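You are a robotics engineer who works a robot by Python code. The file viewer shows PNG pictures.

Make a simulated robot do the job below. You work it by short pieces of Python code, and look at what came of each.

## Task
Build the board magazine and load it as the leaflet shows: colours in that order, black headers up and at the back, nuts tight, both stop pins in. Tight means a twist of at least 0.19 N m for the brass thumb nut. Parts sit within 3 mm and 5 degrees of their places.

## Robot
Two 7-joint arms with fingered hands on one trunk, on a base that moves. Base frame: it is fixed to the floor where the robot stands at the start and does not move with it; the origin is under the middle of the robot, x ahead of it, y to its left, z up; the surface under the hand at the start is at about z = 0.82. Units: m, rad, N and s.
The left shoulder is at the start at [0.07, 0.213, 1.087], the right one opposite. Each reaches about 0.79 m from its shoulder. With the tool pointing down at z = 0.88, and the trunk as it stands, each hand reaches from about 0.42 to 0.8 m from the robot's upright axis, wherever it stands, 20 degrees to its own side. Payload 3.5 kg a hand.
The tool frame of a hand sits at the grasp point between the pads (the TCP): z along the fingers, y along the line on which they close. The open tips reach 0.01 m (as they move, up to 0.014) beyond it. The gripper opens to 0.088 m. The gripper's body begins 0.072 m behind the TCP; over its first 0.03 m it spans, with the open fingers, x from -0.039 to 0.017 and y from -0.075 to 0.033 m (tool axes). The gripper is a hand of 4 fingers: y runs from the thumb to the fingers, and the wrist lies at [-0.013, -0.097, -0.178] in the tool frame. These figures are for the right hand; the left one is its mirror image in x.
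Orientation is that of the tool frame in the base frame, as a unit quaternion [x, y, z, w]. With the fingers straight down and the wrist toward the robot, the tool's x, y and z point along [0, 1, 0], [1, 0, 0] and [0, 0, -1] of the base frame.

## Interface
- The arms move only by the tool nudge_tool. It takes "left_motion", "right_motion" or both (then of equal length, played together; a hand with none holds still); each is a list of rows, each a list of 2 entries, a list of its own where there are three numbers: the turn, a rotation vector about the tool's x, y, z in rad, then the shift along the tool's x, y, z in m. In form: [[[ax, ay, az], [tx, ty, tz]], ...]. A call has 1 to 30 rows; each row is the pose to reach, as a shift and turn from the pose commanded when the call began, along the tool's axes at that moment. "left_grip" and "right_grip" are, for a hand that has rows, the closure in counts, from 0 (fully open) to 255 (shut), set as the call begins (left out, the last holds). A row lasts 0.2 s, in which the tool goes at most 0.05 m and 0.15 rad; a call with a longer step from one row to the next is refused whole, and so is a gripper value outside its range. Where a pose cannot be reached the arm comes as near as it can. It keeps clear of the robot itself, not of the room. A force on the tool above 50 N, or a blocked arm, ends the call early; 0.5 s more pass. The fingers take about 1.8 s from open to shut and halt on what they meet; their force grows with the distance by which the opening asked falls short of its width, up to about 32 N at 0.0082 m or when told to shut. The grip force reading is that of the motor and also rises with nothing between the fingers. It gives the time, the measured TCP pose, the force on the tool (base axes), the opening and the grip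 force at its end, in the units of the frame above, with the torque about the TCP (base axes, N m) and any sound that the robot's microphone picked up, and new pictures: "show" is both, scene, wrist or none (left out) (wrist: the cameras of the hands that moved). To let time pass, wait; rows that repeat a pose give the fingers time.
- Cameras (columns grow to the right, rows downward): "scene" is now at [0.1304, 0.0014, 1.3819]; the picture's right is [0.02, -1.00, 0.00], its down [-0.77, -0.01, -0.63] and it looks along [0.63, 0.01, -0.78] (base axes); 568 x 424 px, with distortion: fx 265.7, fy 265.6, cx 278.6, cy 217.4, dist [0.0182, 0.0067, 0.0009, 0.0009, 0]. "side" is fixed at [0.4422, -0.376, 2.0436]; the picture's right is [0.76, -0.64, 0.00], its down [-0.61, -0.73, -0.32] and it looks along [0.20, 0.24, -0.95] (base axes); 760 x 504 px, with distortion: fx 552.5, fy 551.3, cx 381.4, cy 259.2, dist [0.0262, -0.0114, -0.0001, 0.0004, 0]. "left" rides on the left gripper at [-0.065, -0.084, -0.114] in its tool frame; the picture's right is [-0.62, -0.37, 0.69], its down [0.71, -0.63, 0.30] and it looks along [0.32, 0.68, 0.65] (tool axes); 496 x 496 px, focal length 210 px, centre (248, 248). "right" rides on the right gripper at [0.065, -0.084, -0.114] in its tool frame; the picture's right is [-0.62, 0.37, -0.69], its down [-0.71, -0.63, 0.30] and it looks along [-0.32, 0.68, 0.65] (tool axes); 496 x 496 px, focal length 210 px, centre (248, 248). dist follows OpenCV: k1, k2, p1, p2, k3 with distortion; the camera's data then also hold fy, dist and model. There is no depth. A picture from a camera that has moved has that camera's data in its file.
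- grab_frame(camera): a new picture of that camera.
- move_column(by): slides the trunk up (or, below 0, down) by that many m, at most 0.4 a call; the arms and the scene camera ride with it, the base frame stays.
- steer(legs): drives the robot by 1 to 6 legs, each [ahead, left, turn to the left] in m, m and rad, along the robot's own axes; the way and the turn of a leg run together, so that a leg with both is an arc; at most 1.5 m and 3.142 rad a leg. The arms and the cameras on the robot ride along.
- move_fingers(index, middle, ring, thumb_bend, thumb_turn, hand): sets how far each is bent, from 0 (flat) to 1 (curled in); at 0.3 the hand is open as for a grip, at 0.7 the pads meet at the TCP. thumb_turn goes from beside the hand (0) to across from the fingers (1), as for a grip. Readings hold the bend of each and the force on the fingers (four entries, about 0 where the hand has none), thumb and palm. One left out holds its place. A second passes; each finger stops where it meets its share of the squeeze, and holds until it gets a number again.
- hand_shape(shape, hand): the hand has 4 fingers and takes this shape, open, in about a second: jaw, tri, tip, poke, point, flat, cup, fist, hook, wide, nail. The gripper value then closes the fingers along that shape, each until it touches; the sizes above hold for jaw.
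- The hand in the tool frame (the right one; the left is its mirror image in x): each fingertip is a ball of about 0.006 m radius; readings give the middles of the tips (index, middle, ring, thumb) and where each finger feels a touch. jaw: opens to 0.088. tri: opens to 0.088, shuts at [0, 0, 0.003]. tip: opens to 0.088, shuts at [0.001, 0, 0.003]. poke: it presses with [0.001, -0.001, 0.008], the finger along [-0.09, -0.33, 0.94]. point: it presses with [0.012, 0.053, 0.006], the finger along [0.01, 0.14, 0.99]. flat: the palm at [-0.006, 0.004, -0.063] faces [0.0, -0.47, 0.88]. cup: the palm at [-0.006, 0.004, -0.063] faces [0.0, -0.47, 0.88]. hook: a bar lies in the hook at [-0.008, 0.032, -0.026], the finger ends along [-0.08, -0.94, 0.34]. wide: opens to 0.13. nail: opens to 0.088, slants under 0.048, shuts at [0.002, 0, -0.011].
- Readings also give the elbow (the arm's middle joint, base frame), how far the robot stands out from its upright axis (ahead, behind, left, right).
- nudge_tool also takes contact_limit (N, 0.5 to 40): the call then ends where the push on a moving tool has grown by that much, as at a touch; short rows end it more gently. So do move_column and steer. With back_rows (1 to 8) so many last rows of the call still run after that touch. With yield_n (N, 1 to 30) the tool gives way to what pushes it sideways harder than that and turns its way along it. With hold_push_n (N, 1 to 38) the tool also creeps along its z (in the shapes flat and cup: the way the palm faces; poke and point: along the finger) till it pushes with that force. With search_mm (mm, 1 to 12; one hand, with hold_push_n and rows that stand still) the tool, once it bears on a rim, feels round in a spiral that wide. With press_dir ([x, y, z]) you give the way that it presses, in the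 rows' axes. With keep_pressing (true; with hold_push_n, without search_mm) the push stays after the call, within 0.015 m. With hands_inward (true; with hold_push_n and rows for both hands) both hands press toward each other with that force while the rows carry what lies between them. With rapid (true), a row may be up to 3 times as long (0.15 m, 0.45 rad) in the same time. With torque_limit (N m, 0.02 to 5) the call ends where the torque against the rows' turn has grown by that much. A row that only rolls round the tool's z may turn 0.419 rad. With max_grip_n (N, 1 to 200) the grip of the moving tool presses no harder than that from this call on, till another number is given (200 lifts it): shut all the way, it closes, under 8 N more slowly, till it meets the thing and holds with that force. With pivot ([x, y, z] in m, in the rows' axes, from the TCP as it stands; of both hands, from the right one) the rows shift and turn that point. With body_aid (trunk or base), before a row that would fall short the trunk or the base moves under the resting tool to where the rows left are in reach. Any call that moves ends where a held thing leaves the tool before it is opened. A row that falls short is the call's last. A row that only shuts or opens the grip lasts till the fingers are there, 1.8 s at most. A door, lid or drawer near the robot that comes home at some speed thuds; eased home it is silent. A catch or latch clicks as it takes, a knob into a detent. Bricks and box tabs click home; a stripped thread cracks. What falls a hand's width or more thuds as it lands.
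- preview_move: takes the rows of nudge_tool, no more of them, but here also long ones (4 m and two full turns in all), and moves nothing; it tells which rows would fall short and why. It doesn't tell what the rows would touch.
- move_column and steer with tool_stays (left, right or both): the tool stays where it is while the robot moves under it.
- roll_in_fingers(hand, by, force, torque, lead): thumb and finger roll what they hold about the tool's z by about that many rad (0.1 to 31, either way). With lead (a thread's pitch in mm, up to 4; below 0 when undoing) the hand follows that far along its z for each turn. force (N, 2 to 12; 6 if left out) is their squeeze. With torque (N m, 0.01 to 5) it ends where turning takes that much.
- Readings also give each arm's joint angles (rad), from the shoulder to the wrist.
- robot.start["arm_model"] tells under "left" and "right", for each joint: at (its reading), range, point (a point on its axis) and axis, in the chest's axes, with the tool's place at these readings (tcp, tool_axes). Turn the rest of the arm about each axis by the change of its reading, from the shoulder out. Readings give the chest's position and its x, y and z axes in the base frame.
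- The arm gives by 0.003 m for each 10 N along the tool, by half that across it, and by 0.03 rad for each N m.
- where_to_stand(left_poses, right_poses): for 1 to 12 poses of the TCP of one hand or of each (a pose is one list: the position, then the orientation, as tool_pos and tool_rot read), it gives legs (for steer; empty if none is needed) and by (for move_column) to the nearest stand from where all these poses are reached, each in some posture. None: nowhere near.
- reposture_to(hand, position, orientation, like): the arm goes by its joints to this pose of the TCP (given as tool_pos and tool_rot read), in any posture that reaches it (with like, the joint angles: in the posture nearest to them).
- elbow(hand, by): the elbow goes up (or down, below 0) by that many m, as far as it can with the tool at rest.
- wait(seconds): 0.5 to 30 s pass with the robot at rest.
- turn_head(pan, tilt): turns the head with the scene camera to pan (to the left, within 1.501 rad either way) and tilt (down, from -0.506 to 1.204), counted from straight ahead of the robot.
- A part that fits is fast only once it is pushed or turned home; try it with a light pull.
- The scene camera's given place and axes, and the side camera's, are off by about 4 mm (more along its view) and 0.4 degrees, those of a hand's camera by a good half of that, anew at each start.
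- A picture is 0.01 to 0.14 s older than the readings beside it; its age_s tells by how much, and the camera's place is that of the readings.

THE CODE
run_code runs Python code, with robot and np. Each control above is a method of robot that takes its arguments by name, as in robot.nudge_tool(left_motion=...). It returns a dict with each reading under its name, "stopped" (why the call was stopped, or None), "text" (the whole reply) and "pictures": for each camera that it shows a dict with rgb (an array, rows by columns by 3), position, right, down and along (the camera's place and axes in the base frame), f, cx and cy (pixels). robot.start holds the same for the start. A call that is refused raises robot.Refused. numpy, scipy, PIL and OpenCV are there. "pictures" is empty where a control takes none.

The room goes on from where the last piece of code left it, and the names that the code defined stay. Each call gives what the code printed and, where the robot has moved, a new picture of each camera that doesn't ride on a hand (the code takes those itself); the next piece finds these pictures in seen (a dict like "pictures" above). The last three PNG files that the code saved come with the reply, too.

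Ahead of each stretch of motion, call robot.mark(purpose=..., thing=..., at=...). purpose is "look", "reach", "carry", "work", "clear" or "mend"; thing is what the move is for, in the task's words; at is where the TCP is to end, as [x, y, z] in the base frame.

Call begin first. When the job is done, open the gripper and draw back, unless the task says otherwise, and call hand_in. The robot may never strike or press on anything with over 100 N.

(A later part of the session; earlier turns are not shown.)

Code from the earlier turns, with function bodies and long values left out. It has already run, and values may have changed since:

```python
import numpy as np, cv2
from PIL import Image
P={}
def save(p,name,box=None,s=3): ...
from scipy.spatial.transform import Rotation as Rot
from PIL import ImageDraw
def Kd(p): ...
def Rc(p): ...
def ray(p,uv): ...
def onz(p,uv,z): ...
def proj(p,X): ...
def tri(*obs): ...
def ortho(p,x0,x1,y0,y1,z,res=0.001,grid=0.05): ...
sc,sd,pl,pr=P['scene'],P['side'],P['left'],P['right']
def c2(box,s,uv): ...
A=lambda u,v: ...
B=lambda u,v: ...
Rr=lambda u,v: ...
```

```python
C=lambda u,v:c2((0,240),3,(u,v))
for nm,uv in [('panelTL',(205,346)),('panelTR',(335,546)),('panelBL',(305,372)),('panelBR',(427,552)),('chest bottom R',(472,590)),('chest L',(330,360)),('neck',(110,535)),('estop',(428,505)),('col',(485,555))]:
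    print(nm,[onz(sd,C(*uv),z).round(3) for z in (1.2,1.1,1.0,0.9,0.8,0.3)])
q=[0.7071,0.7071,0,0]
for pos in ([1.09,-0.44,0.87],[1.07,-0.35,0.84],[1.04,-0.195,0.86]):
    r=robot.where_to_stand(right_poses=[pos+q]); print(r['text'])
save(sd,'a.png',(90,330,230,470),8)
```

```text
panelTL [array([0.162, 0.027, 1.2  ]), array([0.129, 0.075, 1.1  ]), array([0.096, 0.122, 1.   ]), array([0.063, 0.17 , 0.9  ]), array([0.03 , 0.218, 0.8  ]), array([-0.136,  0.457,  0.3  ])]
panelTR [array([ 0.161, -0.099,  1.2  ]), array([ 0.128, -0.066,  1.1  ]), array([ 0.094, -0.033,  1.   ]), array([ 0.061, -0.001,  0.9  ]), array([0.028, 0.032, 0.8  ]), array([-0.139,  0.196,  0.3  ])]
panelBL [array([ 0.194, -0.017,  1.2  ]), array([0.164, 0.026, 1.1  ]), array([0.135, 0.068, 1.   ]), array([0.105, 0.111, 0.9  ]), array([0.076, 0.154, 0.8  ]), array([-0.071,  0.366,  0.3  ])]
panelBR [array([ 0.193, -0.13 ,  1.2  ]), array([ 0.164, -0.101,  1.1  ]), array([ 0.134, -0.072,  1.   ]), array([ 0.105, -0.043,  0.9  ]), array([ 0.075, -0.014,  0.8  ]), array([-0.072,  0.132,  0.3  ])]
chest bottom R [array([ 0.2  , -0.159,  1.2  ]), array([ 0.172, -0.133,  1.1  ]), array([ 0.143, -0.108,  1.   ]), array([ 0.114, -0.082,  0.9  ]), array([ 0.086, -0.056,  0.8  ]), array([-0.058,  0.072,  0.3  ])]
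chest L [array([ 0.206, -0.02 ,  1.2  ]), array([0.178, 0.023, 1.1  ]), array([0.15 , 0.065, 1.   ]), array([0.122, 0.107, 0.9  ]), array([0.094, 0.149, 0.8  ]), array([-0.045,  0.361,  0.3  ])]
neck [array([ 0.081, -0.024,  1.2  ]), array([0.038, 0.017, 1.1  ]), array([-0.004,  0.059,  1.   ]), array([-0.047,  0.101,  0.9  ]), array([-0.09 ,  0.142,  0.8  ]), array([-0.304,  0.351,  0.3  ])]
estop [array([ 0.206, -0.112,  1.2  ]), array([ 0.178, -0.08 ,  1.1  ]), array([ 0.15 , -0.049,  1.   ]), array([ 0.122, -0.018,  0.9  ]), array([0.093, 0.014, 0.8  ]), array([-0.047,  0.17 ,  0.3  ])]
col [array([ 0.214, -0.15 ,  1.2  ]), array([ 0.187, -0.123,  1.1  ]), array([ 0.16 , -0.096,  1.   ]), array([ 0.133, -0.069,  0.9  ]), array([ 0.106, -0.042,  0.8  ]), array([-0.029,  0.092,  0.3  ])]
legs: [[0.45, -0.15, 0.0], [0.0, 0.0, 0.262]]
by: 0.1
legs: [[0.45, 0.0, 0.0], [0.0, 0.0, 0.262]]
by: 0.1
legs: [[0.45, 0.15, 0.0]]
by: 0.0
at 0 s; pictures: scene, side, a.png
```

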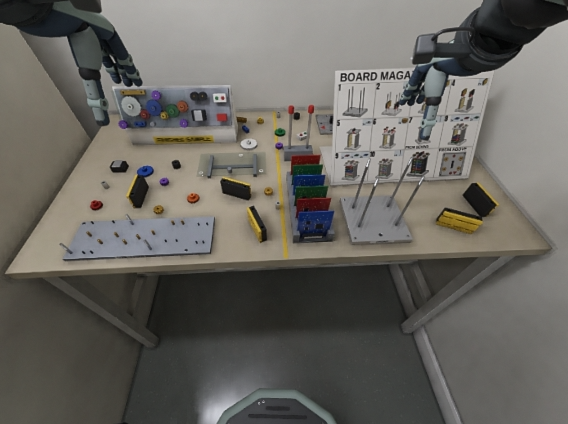

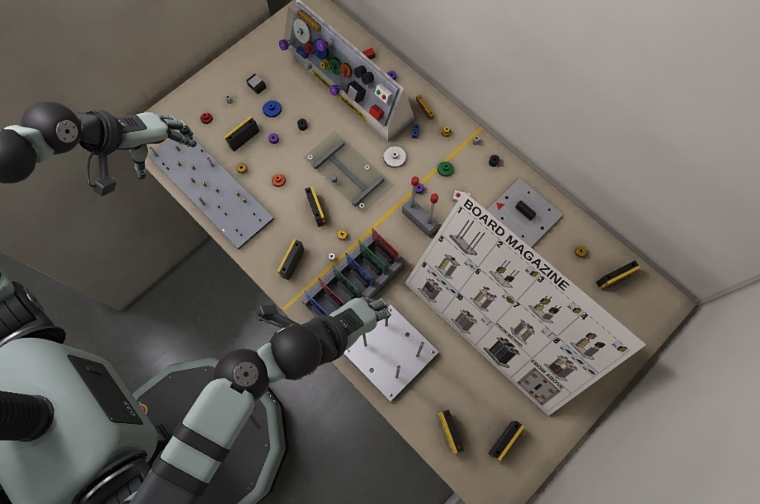

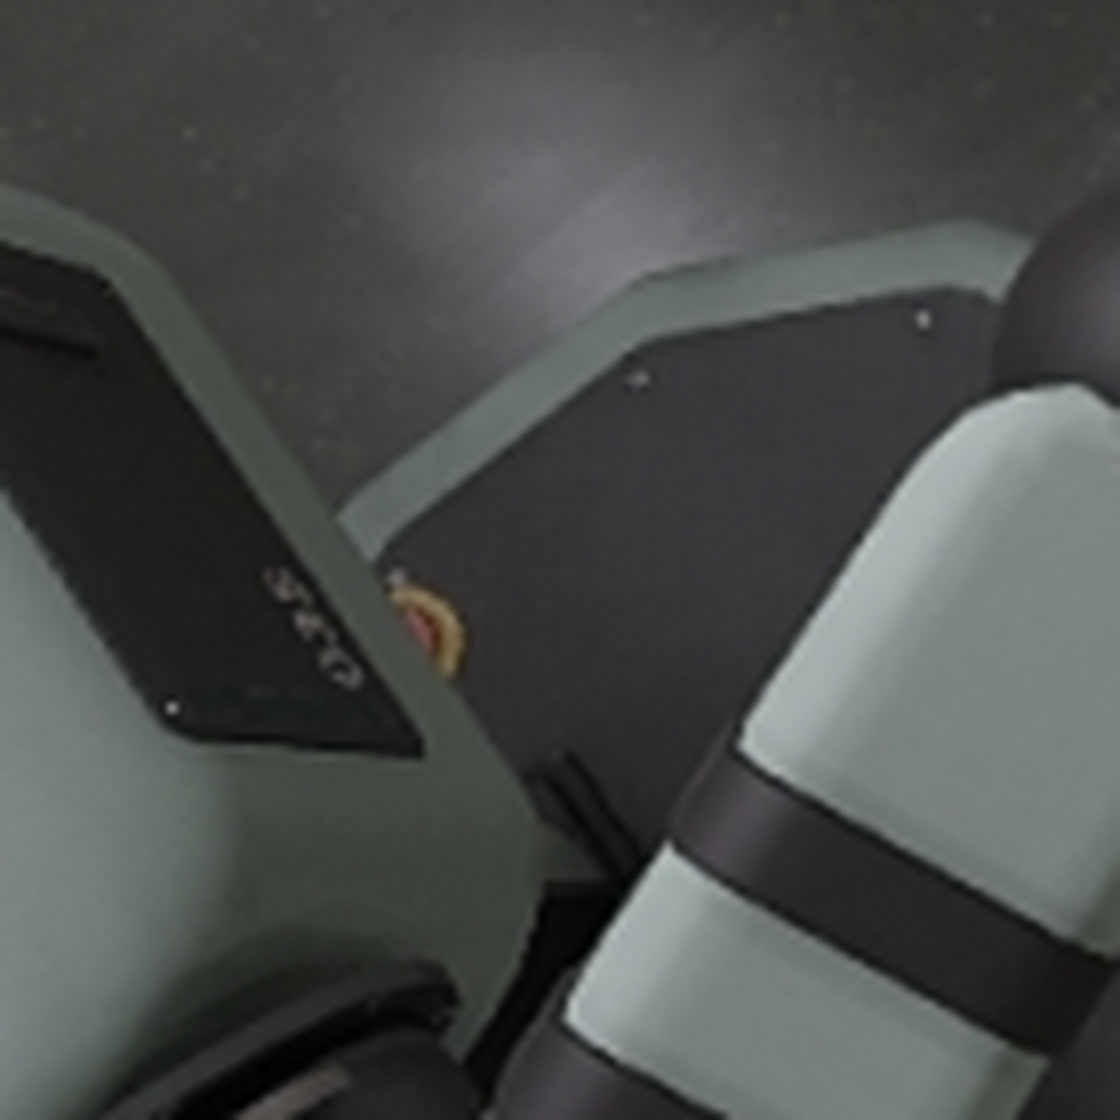

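```python
AM=robot.start['arm_model']
ST=dict(robot.start)
def upd(r):
    for k,v in r.items():
        if k not in('pictures',): ST[k]=v
    return r
def T_(p,R):
    T=np.eye(4);T[:3,:3]=R;T[:3,3]=p;return T
def tool(h): return T_(ST[h+'_tool_pos'],Rot.from_quat(ST[h+'_tool_rot']).as_matrix())
def chest():
    R=np.array(ST['chest axes']).T; u,s,vt=np.linalg.svd(R); return T_(ST['chest position'],u@vt)
def chest_at(x,y,hd,z):
    return T_([x,y,z],Rot.from_rotvec([0,0,hd]).as_matrix())
def rodr(a,t):
    K=np.array([[0,-a[2],a[1]],[a[2],0,-a[0]],[-a[1],a[0],0]]); return np.eye(3)+np.sin(t)*K+(1-np.cos(t))*K@K
AMP={h:(np.array(AM[h]['point']),np.array(AM[h]['axis'])/np.linalg.norm(AM[h]['axis'],axis=1)[:,None],np.array(AM[h]['at']),np.array(AM[h]['range'])) for h in AM}
def fk(h,q,Cc=None):
    pts,ax,at,_=AMP[h]; T=np.eye(4) if Cc is None else Cc.copy(); PP=[];AA=[]
    for i in range(7):
        PP.append(T[:3,:3]@pts[i]+T[:3,3]);AA.append(T[:3,:3]@ax[i])
        R=rodr(ax[i],q[i]-at[i]); T=T@T_(pts[i]-R@pts[i],R)
    R0=np.array(AM[h]['tool_axes']).T; u,s,vt=np.linalg.svd(R0)
    return T@T_(AM[h]['tcp'],u@vt),np.array(PP),np.array(AA)
for h in('left','right'):
    T,PP,AA=fk(h,ST[h+'_joint angles'],chest()); print(T,tool(h),PP,sep='\n')
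    print('zero',fk(h,np.zeros(7))[1],fk(h,np.zeros(7))[2],fk(h,np.zeros(7))[0],sep='\n')
r=robot.preview_move(right_motion=[[[0,0,0],[0,0.0,0.1]]]); print(r)
```

```text
[[-0.0004  1.      0.0025  0.455 ]
 [ 1.      0.0004 -0.0002  0.2114]
 [-0.0002  0.0025 -1.      1.21  ]
 [ 0.      0.      0.      1.    ]]
[[ 0.      1.      0.      0.4581]
 [ 1.      0.      0.      0.21  ]
 [ 0.      0.     -1.      1.2094]
 [ 0.      0.      0.      1.    ]]
[[0.07   0.1465 1.0862]
 [0.07   0.214  1.0862]
 [0.0834 0.2583 1.1618]
 [0.1352 0.3426 1.3454]
 [0.2943 0.2015 1.4141]
 [0.3578 0.224  1.3875]
 [0.3909 0.224  1.3437]]
zero
[[ 0.0675  0.1452  0.0003]
 [ 0.0675  0.2127  0.0003]
 [ 0.0678  0.2127 -0.0883]
 [ 0.0393  0.2128 -0.2949]
 [ 0.0688  0.2127 -0.5165]
 [ 0.0689  0.2127 -0.5889]
 [ 0.069   0.2128 -0.6439]]
[[ 0.     -1.     -0.0001]
 [ 1.      0.      0.0024]
 [-0.0024 -0.0001  1.    ]
 [ 0.      1.      0.0001]
 [ 1.     -0.      0.0023]
 [-0.     -1.     -0.0001]
 [-0.0023 -0.      1.    ]]
[[-0.      0.8    -0.6001  0.0397]
 [ 1.      0.      0.      0.2001]
 [ 0.     -0.6001 -0.8    -0.7892]
 [ 0.      0.      0.      1.    ]]
[[-0.0007  1.      0.0012  0.5194]
 [ 1.      0.0007 -0.0012 -0.2063]
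 [-0.0012  0.0012 -1.      1.154 ]
 [ 0.      0.      0.      1.    ]]
[[-0.0014  1.     -0.0014  0.5226]
 [ 1.      0.0014 -0.0014 -0.208 ]
 [-0.0014 -0.0014 -1.      1.1533]
 [ 0.      0.      0.      1.    ]]
[[ 0.07   -0.1443  1.0863]
 [ 0.07   -0.2117  1.0863]
 [ 0.0848 -0.2373  1.1697]
 [ 0.1465 -0.2865  1.3628]
 [ 0.3548 -0.2061  1.3546]
 [ 0.4223 -0.2188  1.3317]
 [ 0.4554 -0.2188  1.2878]]
zero
[[ 0.0675 -0.1456  0.0003]
 [ 0.0675 -0.213   0.0003]
 [ 0.0677 -0.213  -0.0882]
 [ 0.0393 -0.213  -0.2949]
 [ 0.0686 -0.213  -0.5164]
 [ 0.0688 -0.213  -0.5888]
 [ 0.0689 -0.213  -0.6438]]
[[ 0.     -1.     -0.0001]
 [-1.     -0.     -0.0023]
 [ 0.0023  0.0002 -1.    ]
 [ 0.      1.      0.0002]
 [-1.     -0.     -0.0022]
 [ 0.     -1.     -0.0001]
 [ 0.0022  0.0002 -1.    ]]
[[ 0.0001  0.7999 -0.6001  0.0396]
 [ 1.      0.      0.0002 -0.2003]
 [ 0.0002 -0.6001 -0.7999 -0.7891]
 [ 0.      0.      0.      1.    ]]
{'stopped': None, 'text': 'every row is in reach\nright fingertips at the last pose, as now bent (base frame): [[0.57, -0.203, 1.052], [0.571, -0.217, 1.051], [0.571, -0.231, 1.054], [0.471, -0.208, 1.053]]', 'every row is in reach': '', 'right fingertips at the last pose, as now bent (base frame)': [[0.57, -0.203, 1.052], [0.571, -0.217, 1.051], [0.571, -0.231, 1.054], [0.471, -0.208, 1.053]], 'pictures': {}}
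at 0 s; pictures: scene, side
```

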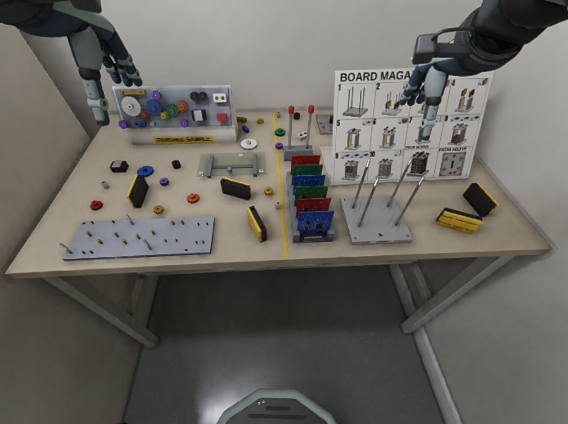

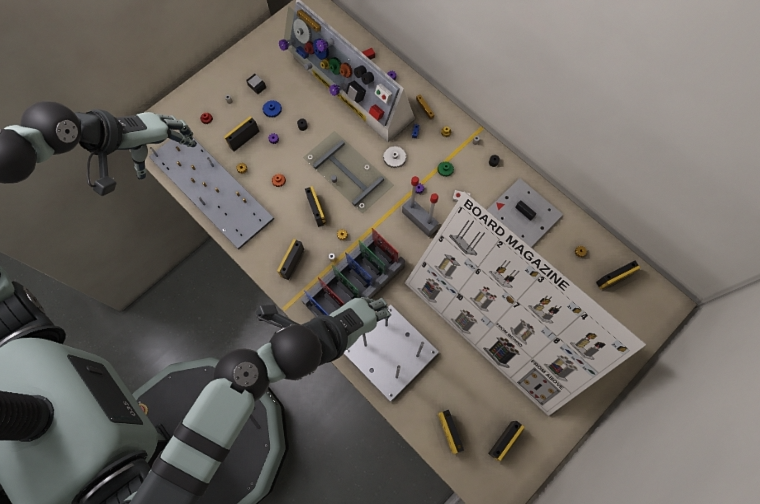

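```python
IM={'sc0':sc,'sd0':sd,'l0':pl,'r0':pr}
for k,c in zip(IM,['scene','side','left','right']): IM[k]['cam']=c
def montage(ims,pts,half=10,s=6,name='a.png',marks=None,pf=None):
    # pts: dict name->3D ; rows=images, cols=points
    pf=pf or proj
    W=2*half*s
    out=Image.new('RGB',(W*len(pts),(W)*len(ims)))
    for i,k in enumerate(ims):
        p=IM[k]
        for j,(n,X) in enumerate(pts.items()):
            uv=pf(p,X)[0]
            if marks and (k,n) in marks: uv=np.array(marks[(k,n)])
            if not(0<=uv[0]<p['rgb'].shape[1] and 0<=uv[1]<p['rgb'].shape[0]): continue
            M=np.array([[1/s,0,uv[0]-half+.5/s],[0,1/s,uv[1]-half+.5/s]])
            t=Image.fromarray(cv2.warpAffine(p['rgb'],M,(W,W),flags=cv2.INTER_CUBIC|cv2.WARP_INVERSE_MAP))
            d=ImageDraw.Draw(t); c=W/2-.5
            for a,b in(((c-14,c),(c-6,c)),((c+6,c),(c+14,c)),((c,c-14),(c,c-6)),((c,c+6),(c,c+14))): d.line([a,b],fill=(255,0,255))
            d.text((2,2),k+' '+n,fill=(255,255,0)); d.rectangle([0,0,W-1,W-1],outline=(0,0,0))
            out.paste(t,(j*W,i*W))
    out.save(name)
def zoom(p,box,s,name,step=10,pts=None,lines=None,gain=1.0):
    x0,y0,x1,y1=box; W,H=int((x1-x0)*s),int((y1-y0)*s)
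    M=np.array([[1/s,0,x0],[0,1/s,y0]])
    a=cv2.warpAffine(p['rgb'],M,(W,H),flags=cv2.INTER_CUBIC|cv2.WARP_INVERSE_MAP)
    if gain!=1: a=(255*(a/255.)**(1/gain)).astype(np.uint8)
    t=Image.fromarray(a); d=ImageDraw.Draw(t)
    for x in range(int(np.ceil(x0/step)*step),int(x1),step): d.line([((x-x0)*s,0),((x-x0)*s,6)],fill=(0,255,255)); d.text(((x-x0)*s+2,5),str(x),fill=(0,255,255))
    for y in range(int(np.ceil(y0/step)*step),int(y1),step): d.line([(0,(y-y0)*s),(6,(y-y0)*s)],fill=(0,255,255)); d.text((8,(y-y0)*s-4),str(y),fill=(0,255,255))
    if pts is not None:
        for u,v in pts:
            a,b=(u-x0)*s,(v-y0)*s; d.line([(a-4,b),(a+4,b)],fill=(255,0,255)); d.line([(a,b-4),(a,b+4)],fill=(255,0,255))
    if lines is not None:
        for L in lines: d.line([((u-x0)*s,(v-y0)*s) for u,v in L],fill=(0,255,0))
    if name: t.save(name)
    return t
zoom(sc,(50,130,300,270),6,'a.png')
zoom(sd,(140,90,400,300),6,'b.png')
zoom(pl,(240,130,470,420),5,'c.png')
```

```text
at 0 s; pictures: a.png, b.png, c.png
```

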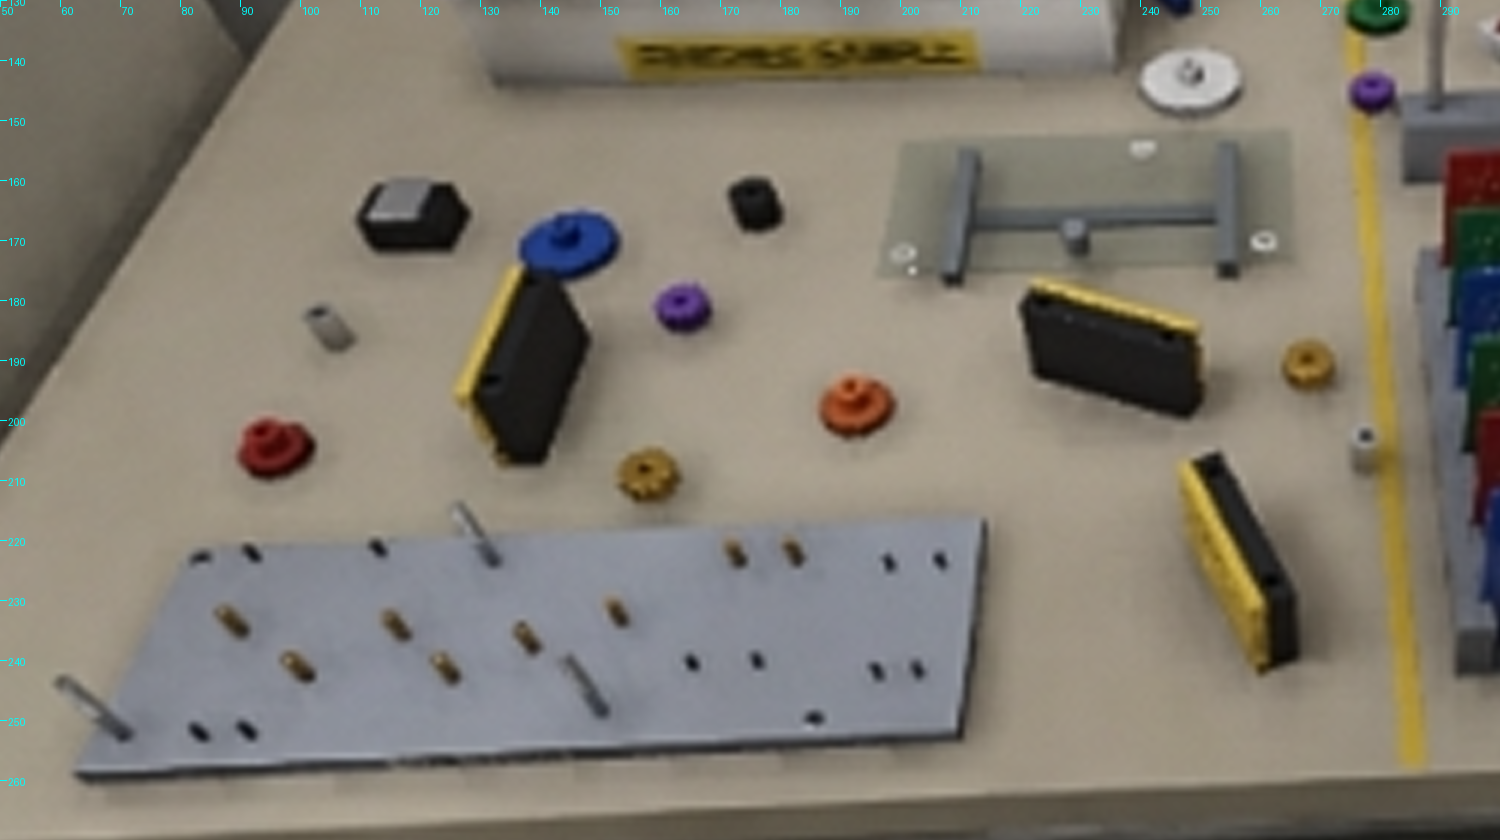

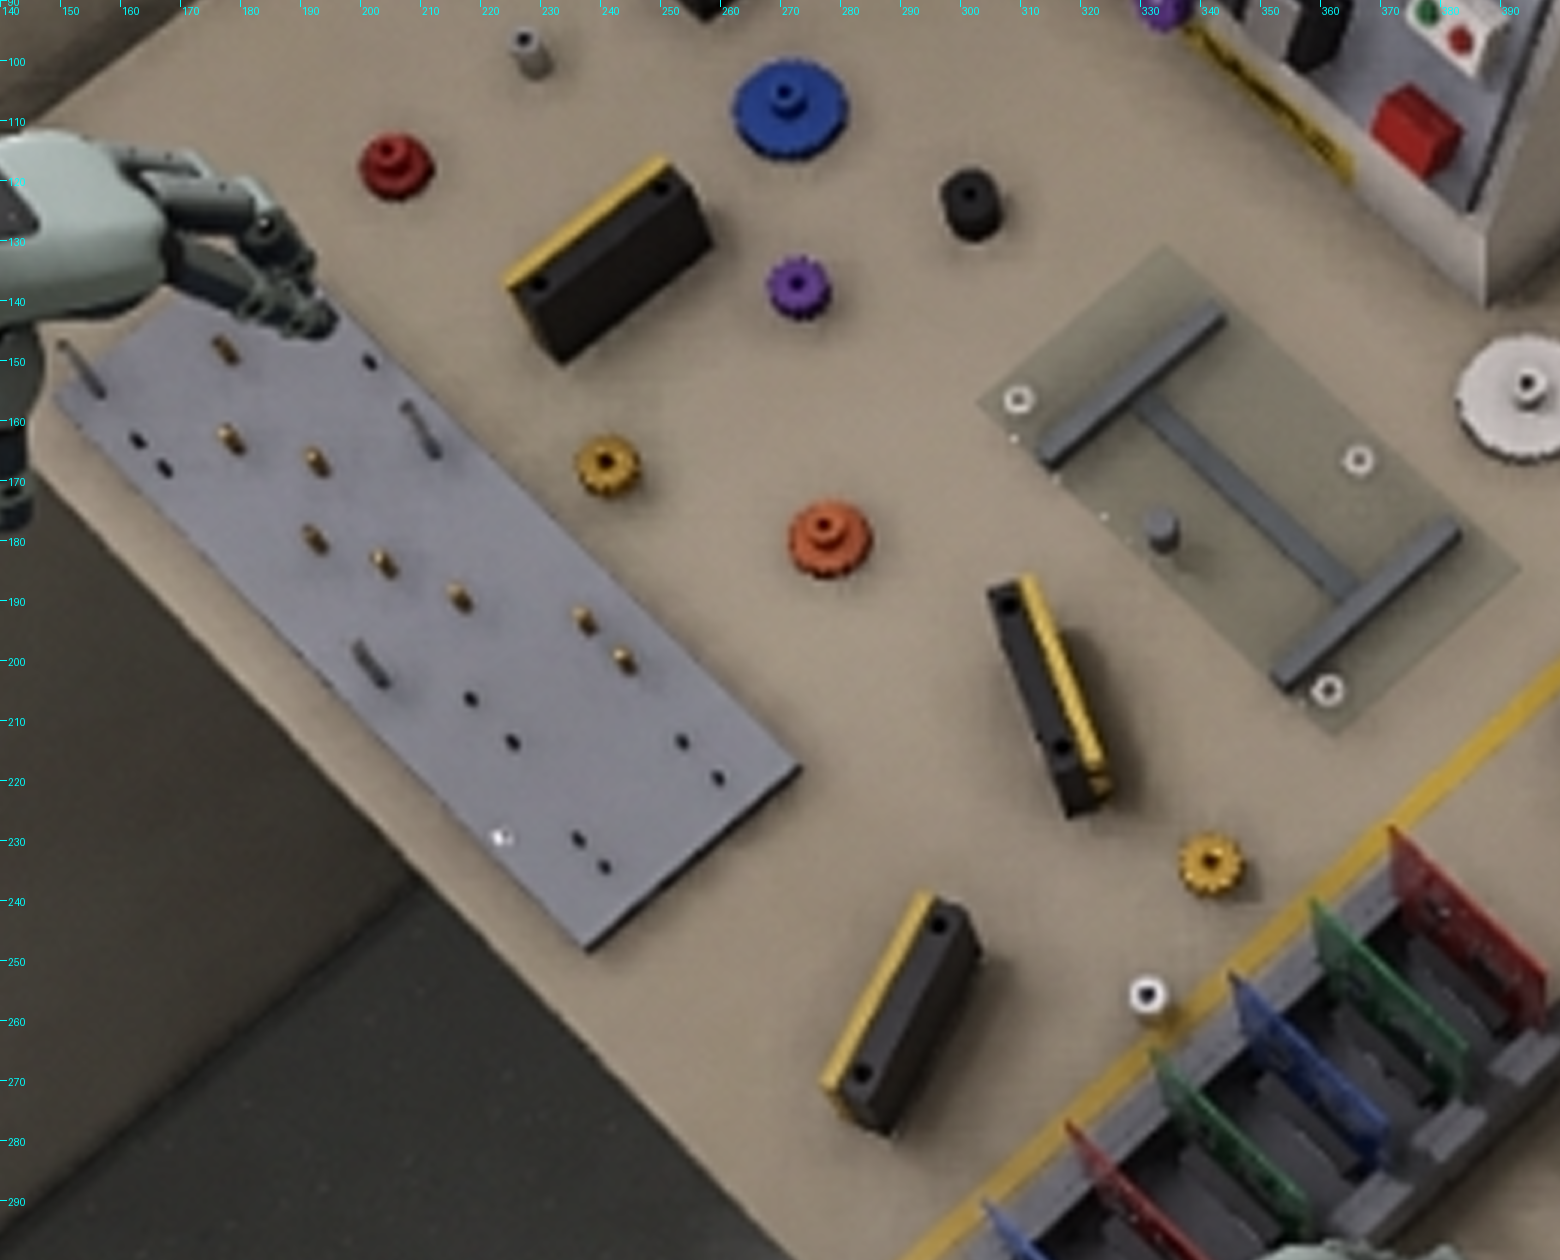

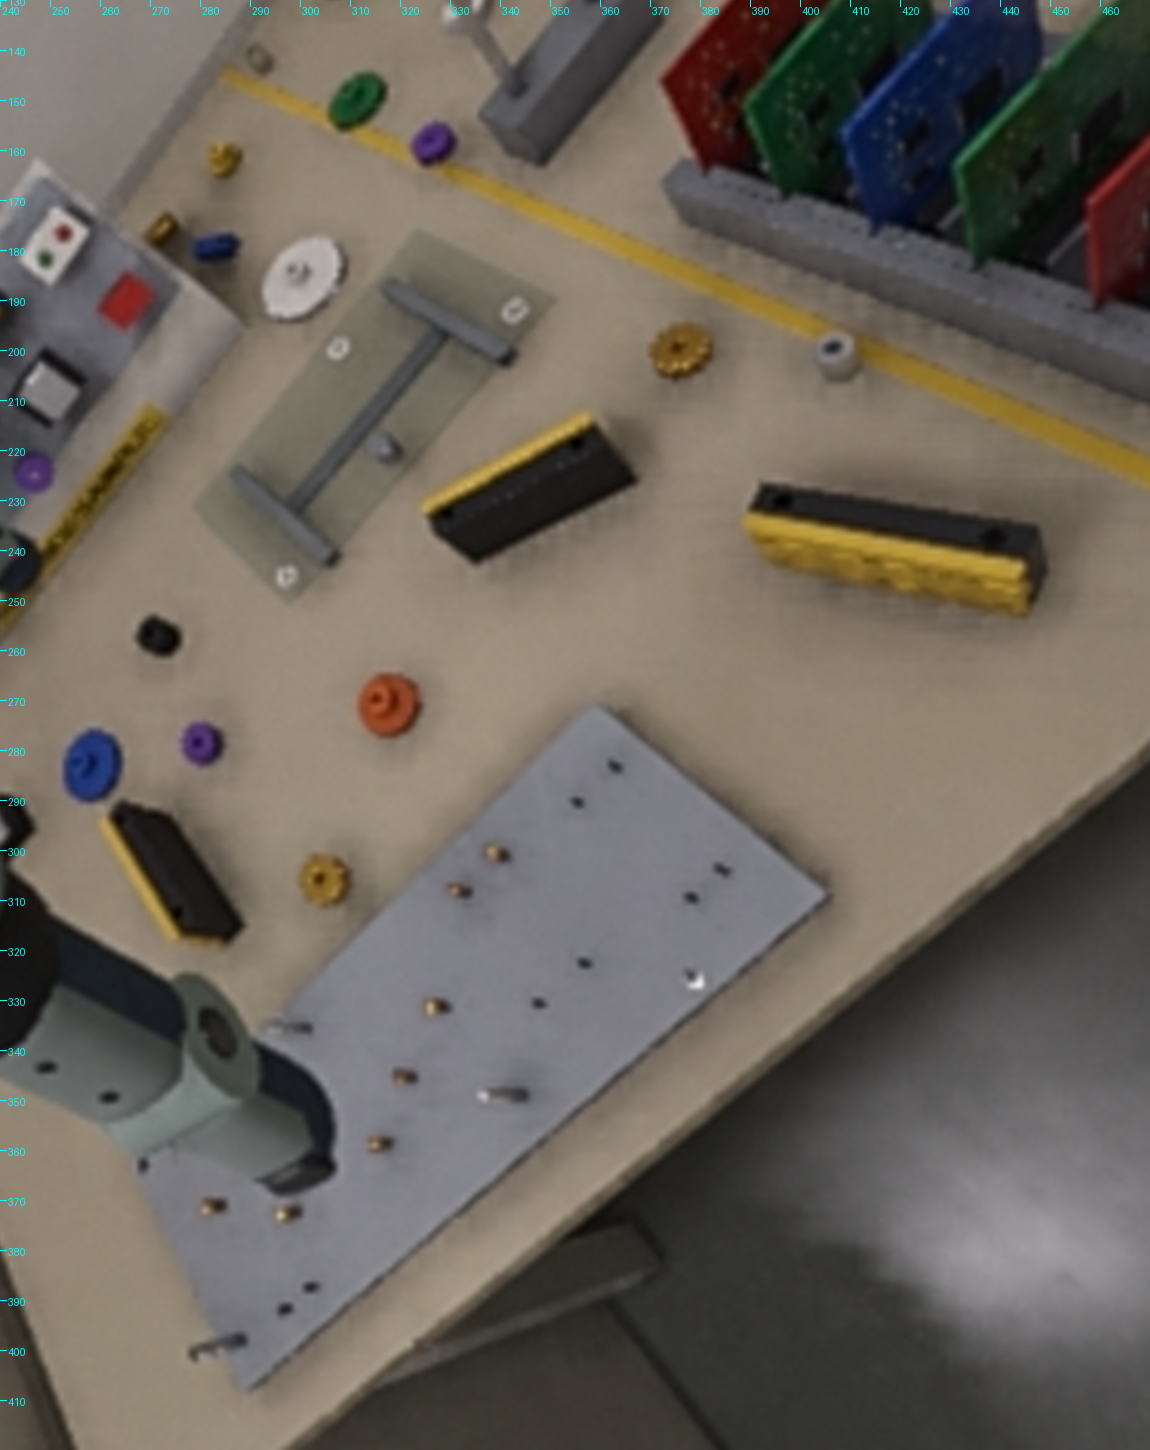

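```python
OBS={}
def add(k,box,s,**kw):
    for n,(u,v) in kw.items(): OBS[(k,n)]=(box[0]+u/s,box[1]+v/s)
add('sc0',(50,130),6,p1=(889,564),p2=(940,560),p3=(877,671),p4=(918,669),p5=(692,662),p6=(757,660),p7=(200,733),p8=(248,731),p9=(378,548),
    w1=(903,253),w2=(1142,148),w3=(1264,241),N1=(1308,360),N2=(644,468),sp1=(1365,435),og=(852,385),pu1=(680,301),sp2=(318,313),rg=(263,429),wg=(1190,68),pu2=(1373,85),
    A1=(1271,578),A2=(1212,465),B1=(1040,299),B2=(1168,336),C1=(490,380))
add('sd0',(140,90),6,p1=(683,741),p2=(718,778),p3=(578,839),p4=(604,867),p5=(471,699),p6=(513,742),p7=(138,440),p8=(165,468),p9=(370,362),
    w1=(1018,399),w2=(1358,460),w3=(1328,690),N1=(1211,861),N2=(605,461),sp1=(1147,994),og=(824,524),pu1=(797,284),sp2=(524,39),rg=(388,150),wg=(1527,382),
    A1=(861,1073),A2=(938,925),B1=(1009,605),B2=(1062,747),C1=(539,284),C2=(661,188))
add('l0',(240,130),5,p1=(577,802),p2=(615,766),p3=(691,897),p4=(723,870),p5=(539,1003),p6=(585,963),p7=(285,1309),p8=(311,1287),
    w1=(287,577),w2=(338,348),w3=(514,310),N1=(677,347),N2=(319,878),sp1=(833,348),og=(378,699),pu1=(197,743),wg=(295,268),pu2=(431,141),
    A1=(993,537),A2=(782,499),B1=(446,513),B2=(578,444),C1=(178,912))
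zoom(sc,(270,95,510,255),6,'a.png')
zoom(sd,(340,140,660,470),4.5,'b.png')
zoom(pr,(0,70,280,410),4.5,'c.png')
```

```text
at 0 s; pictures: a.png, b.png, c.png
```

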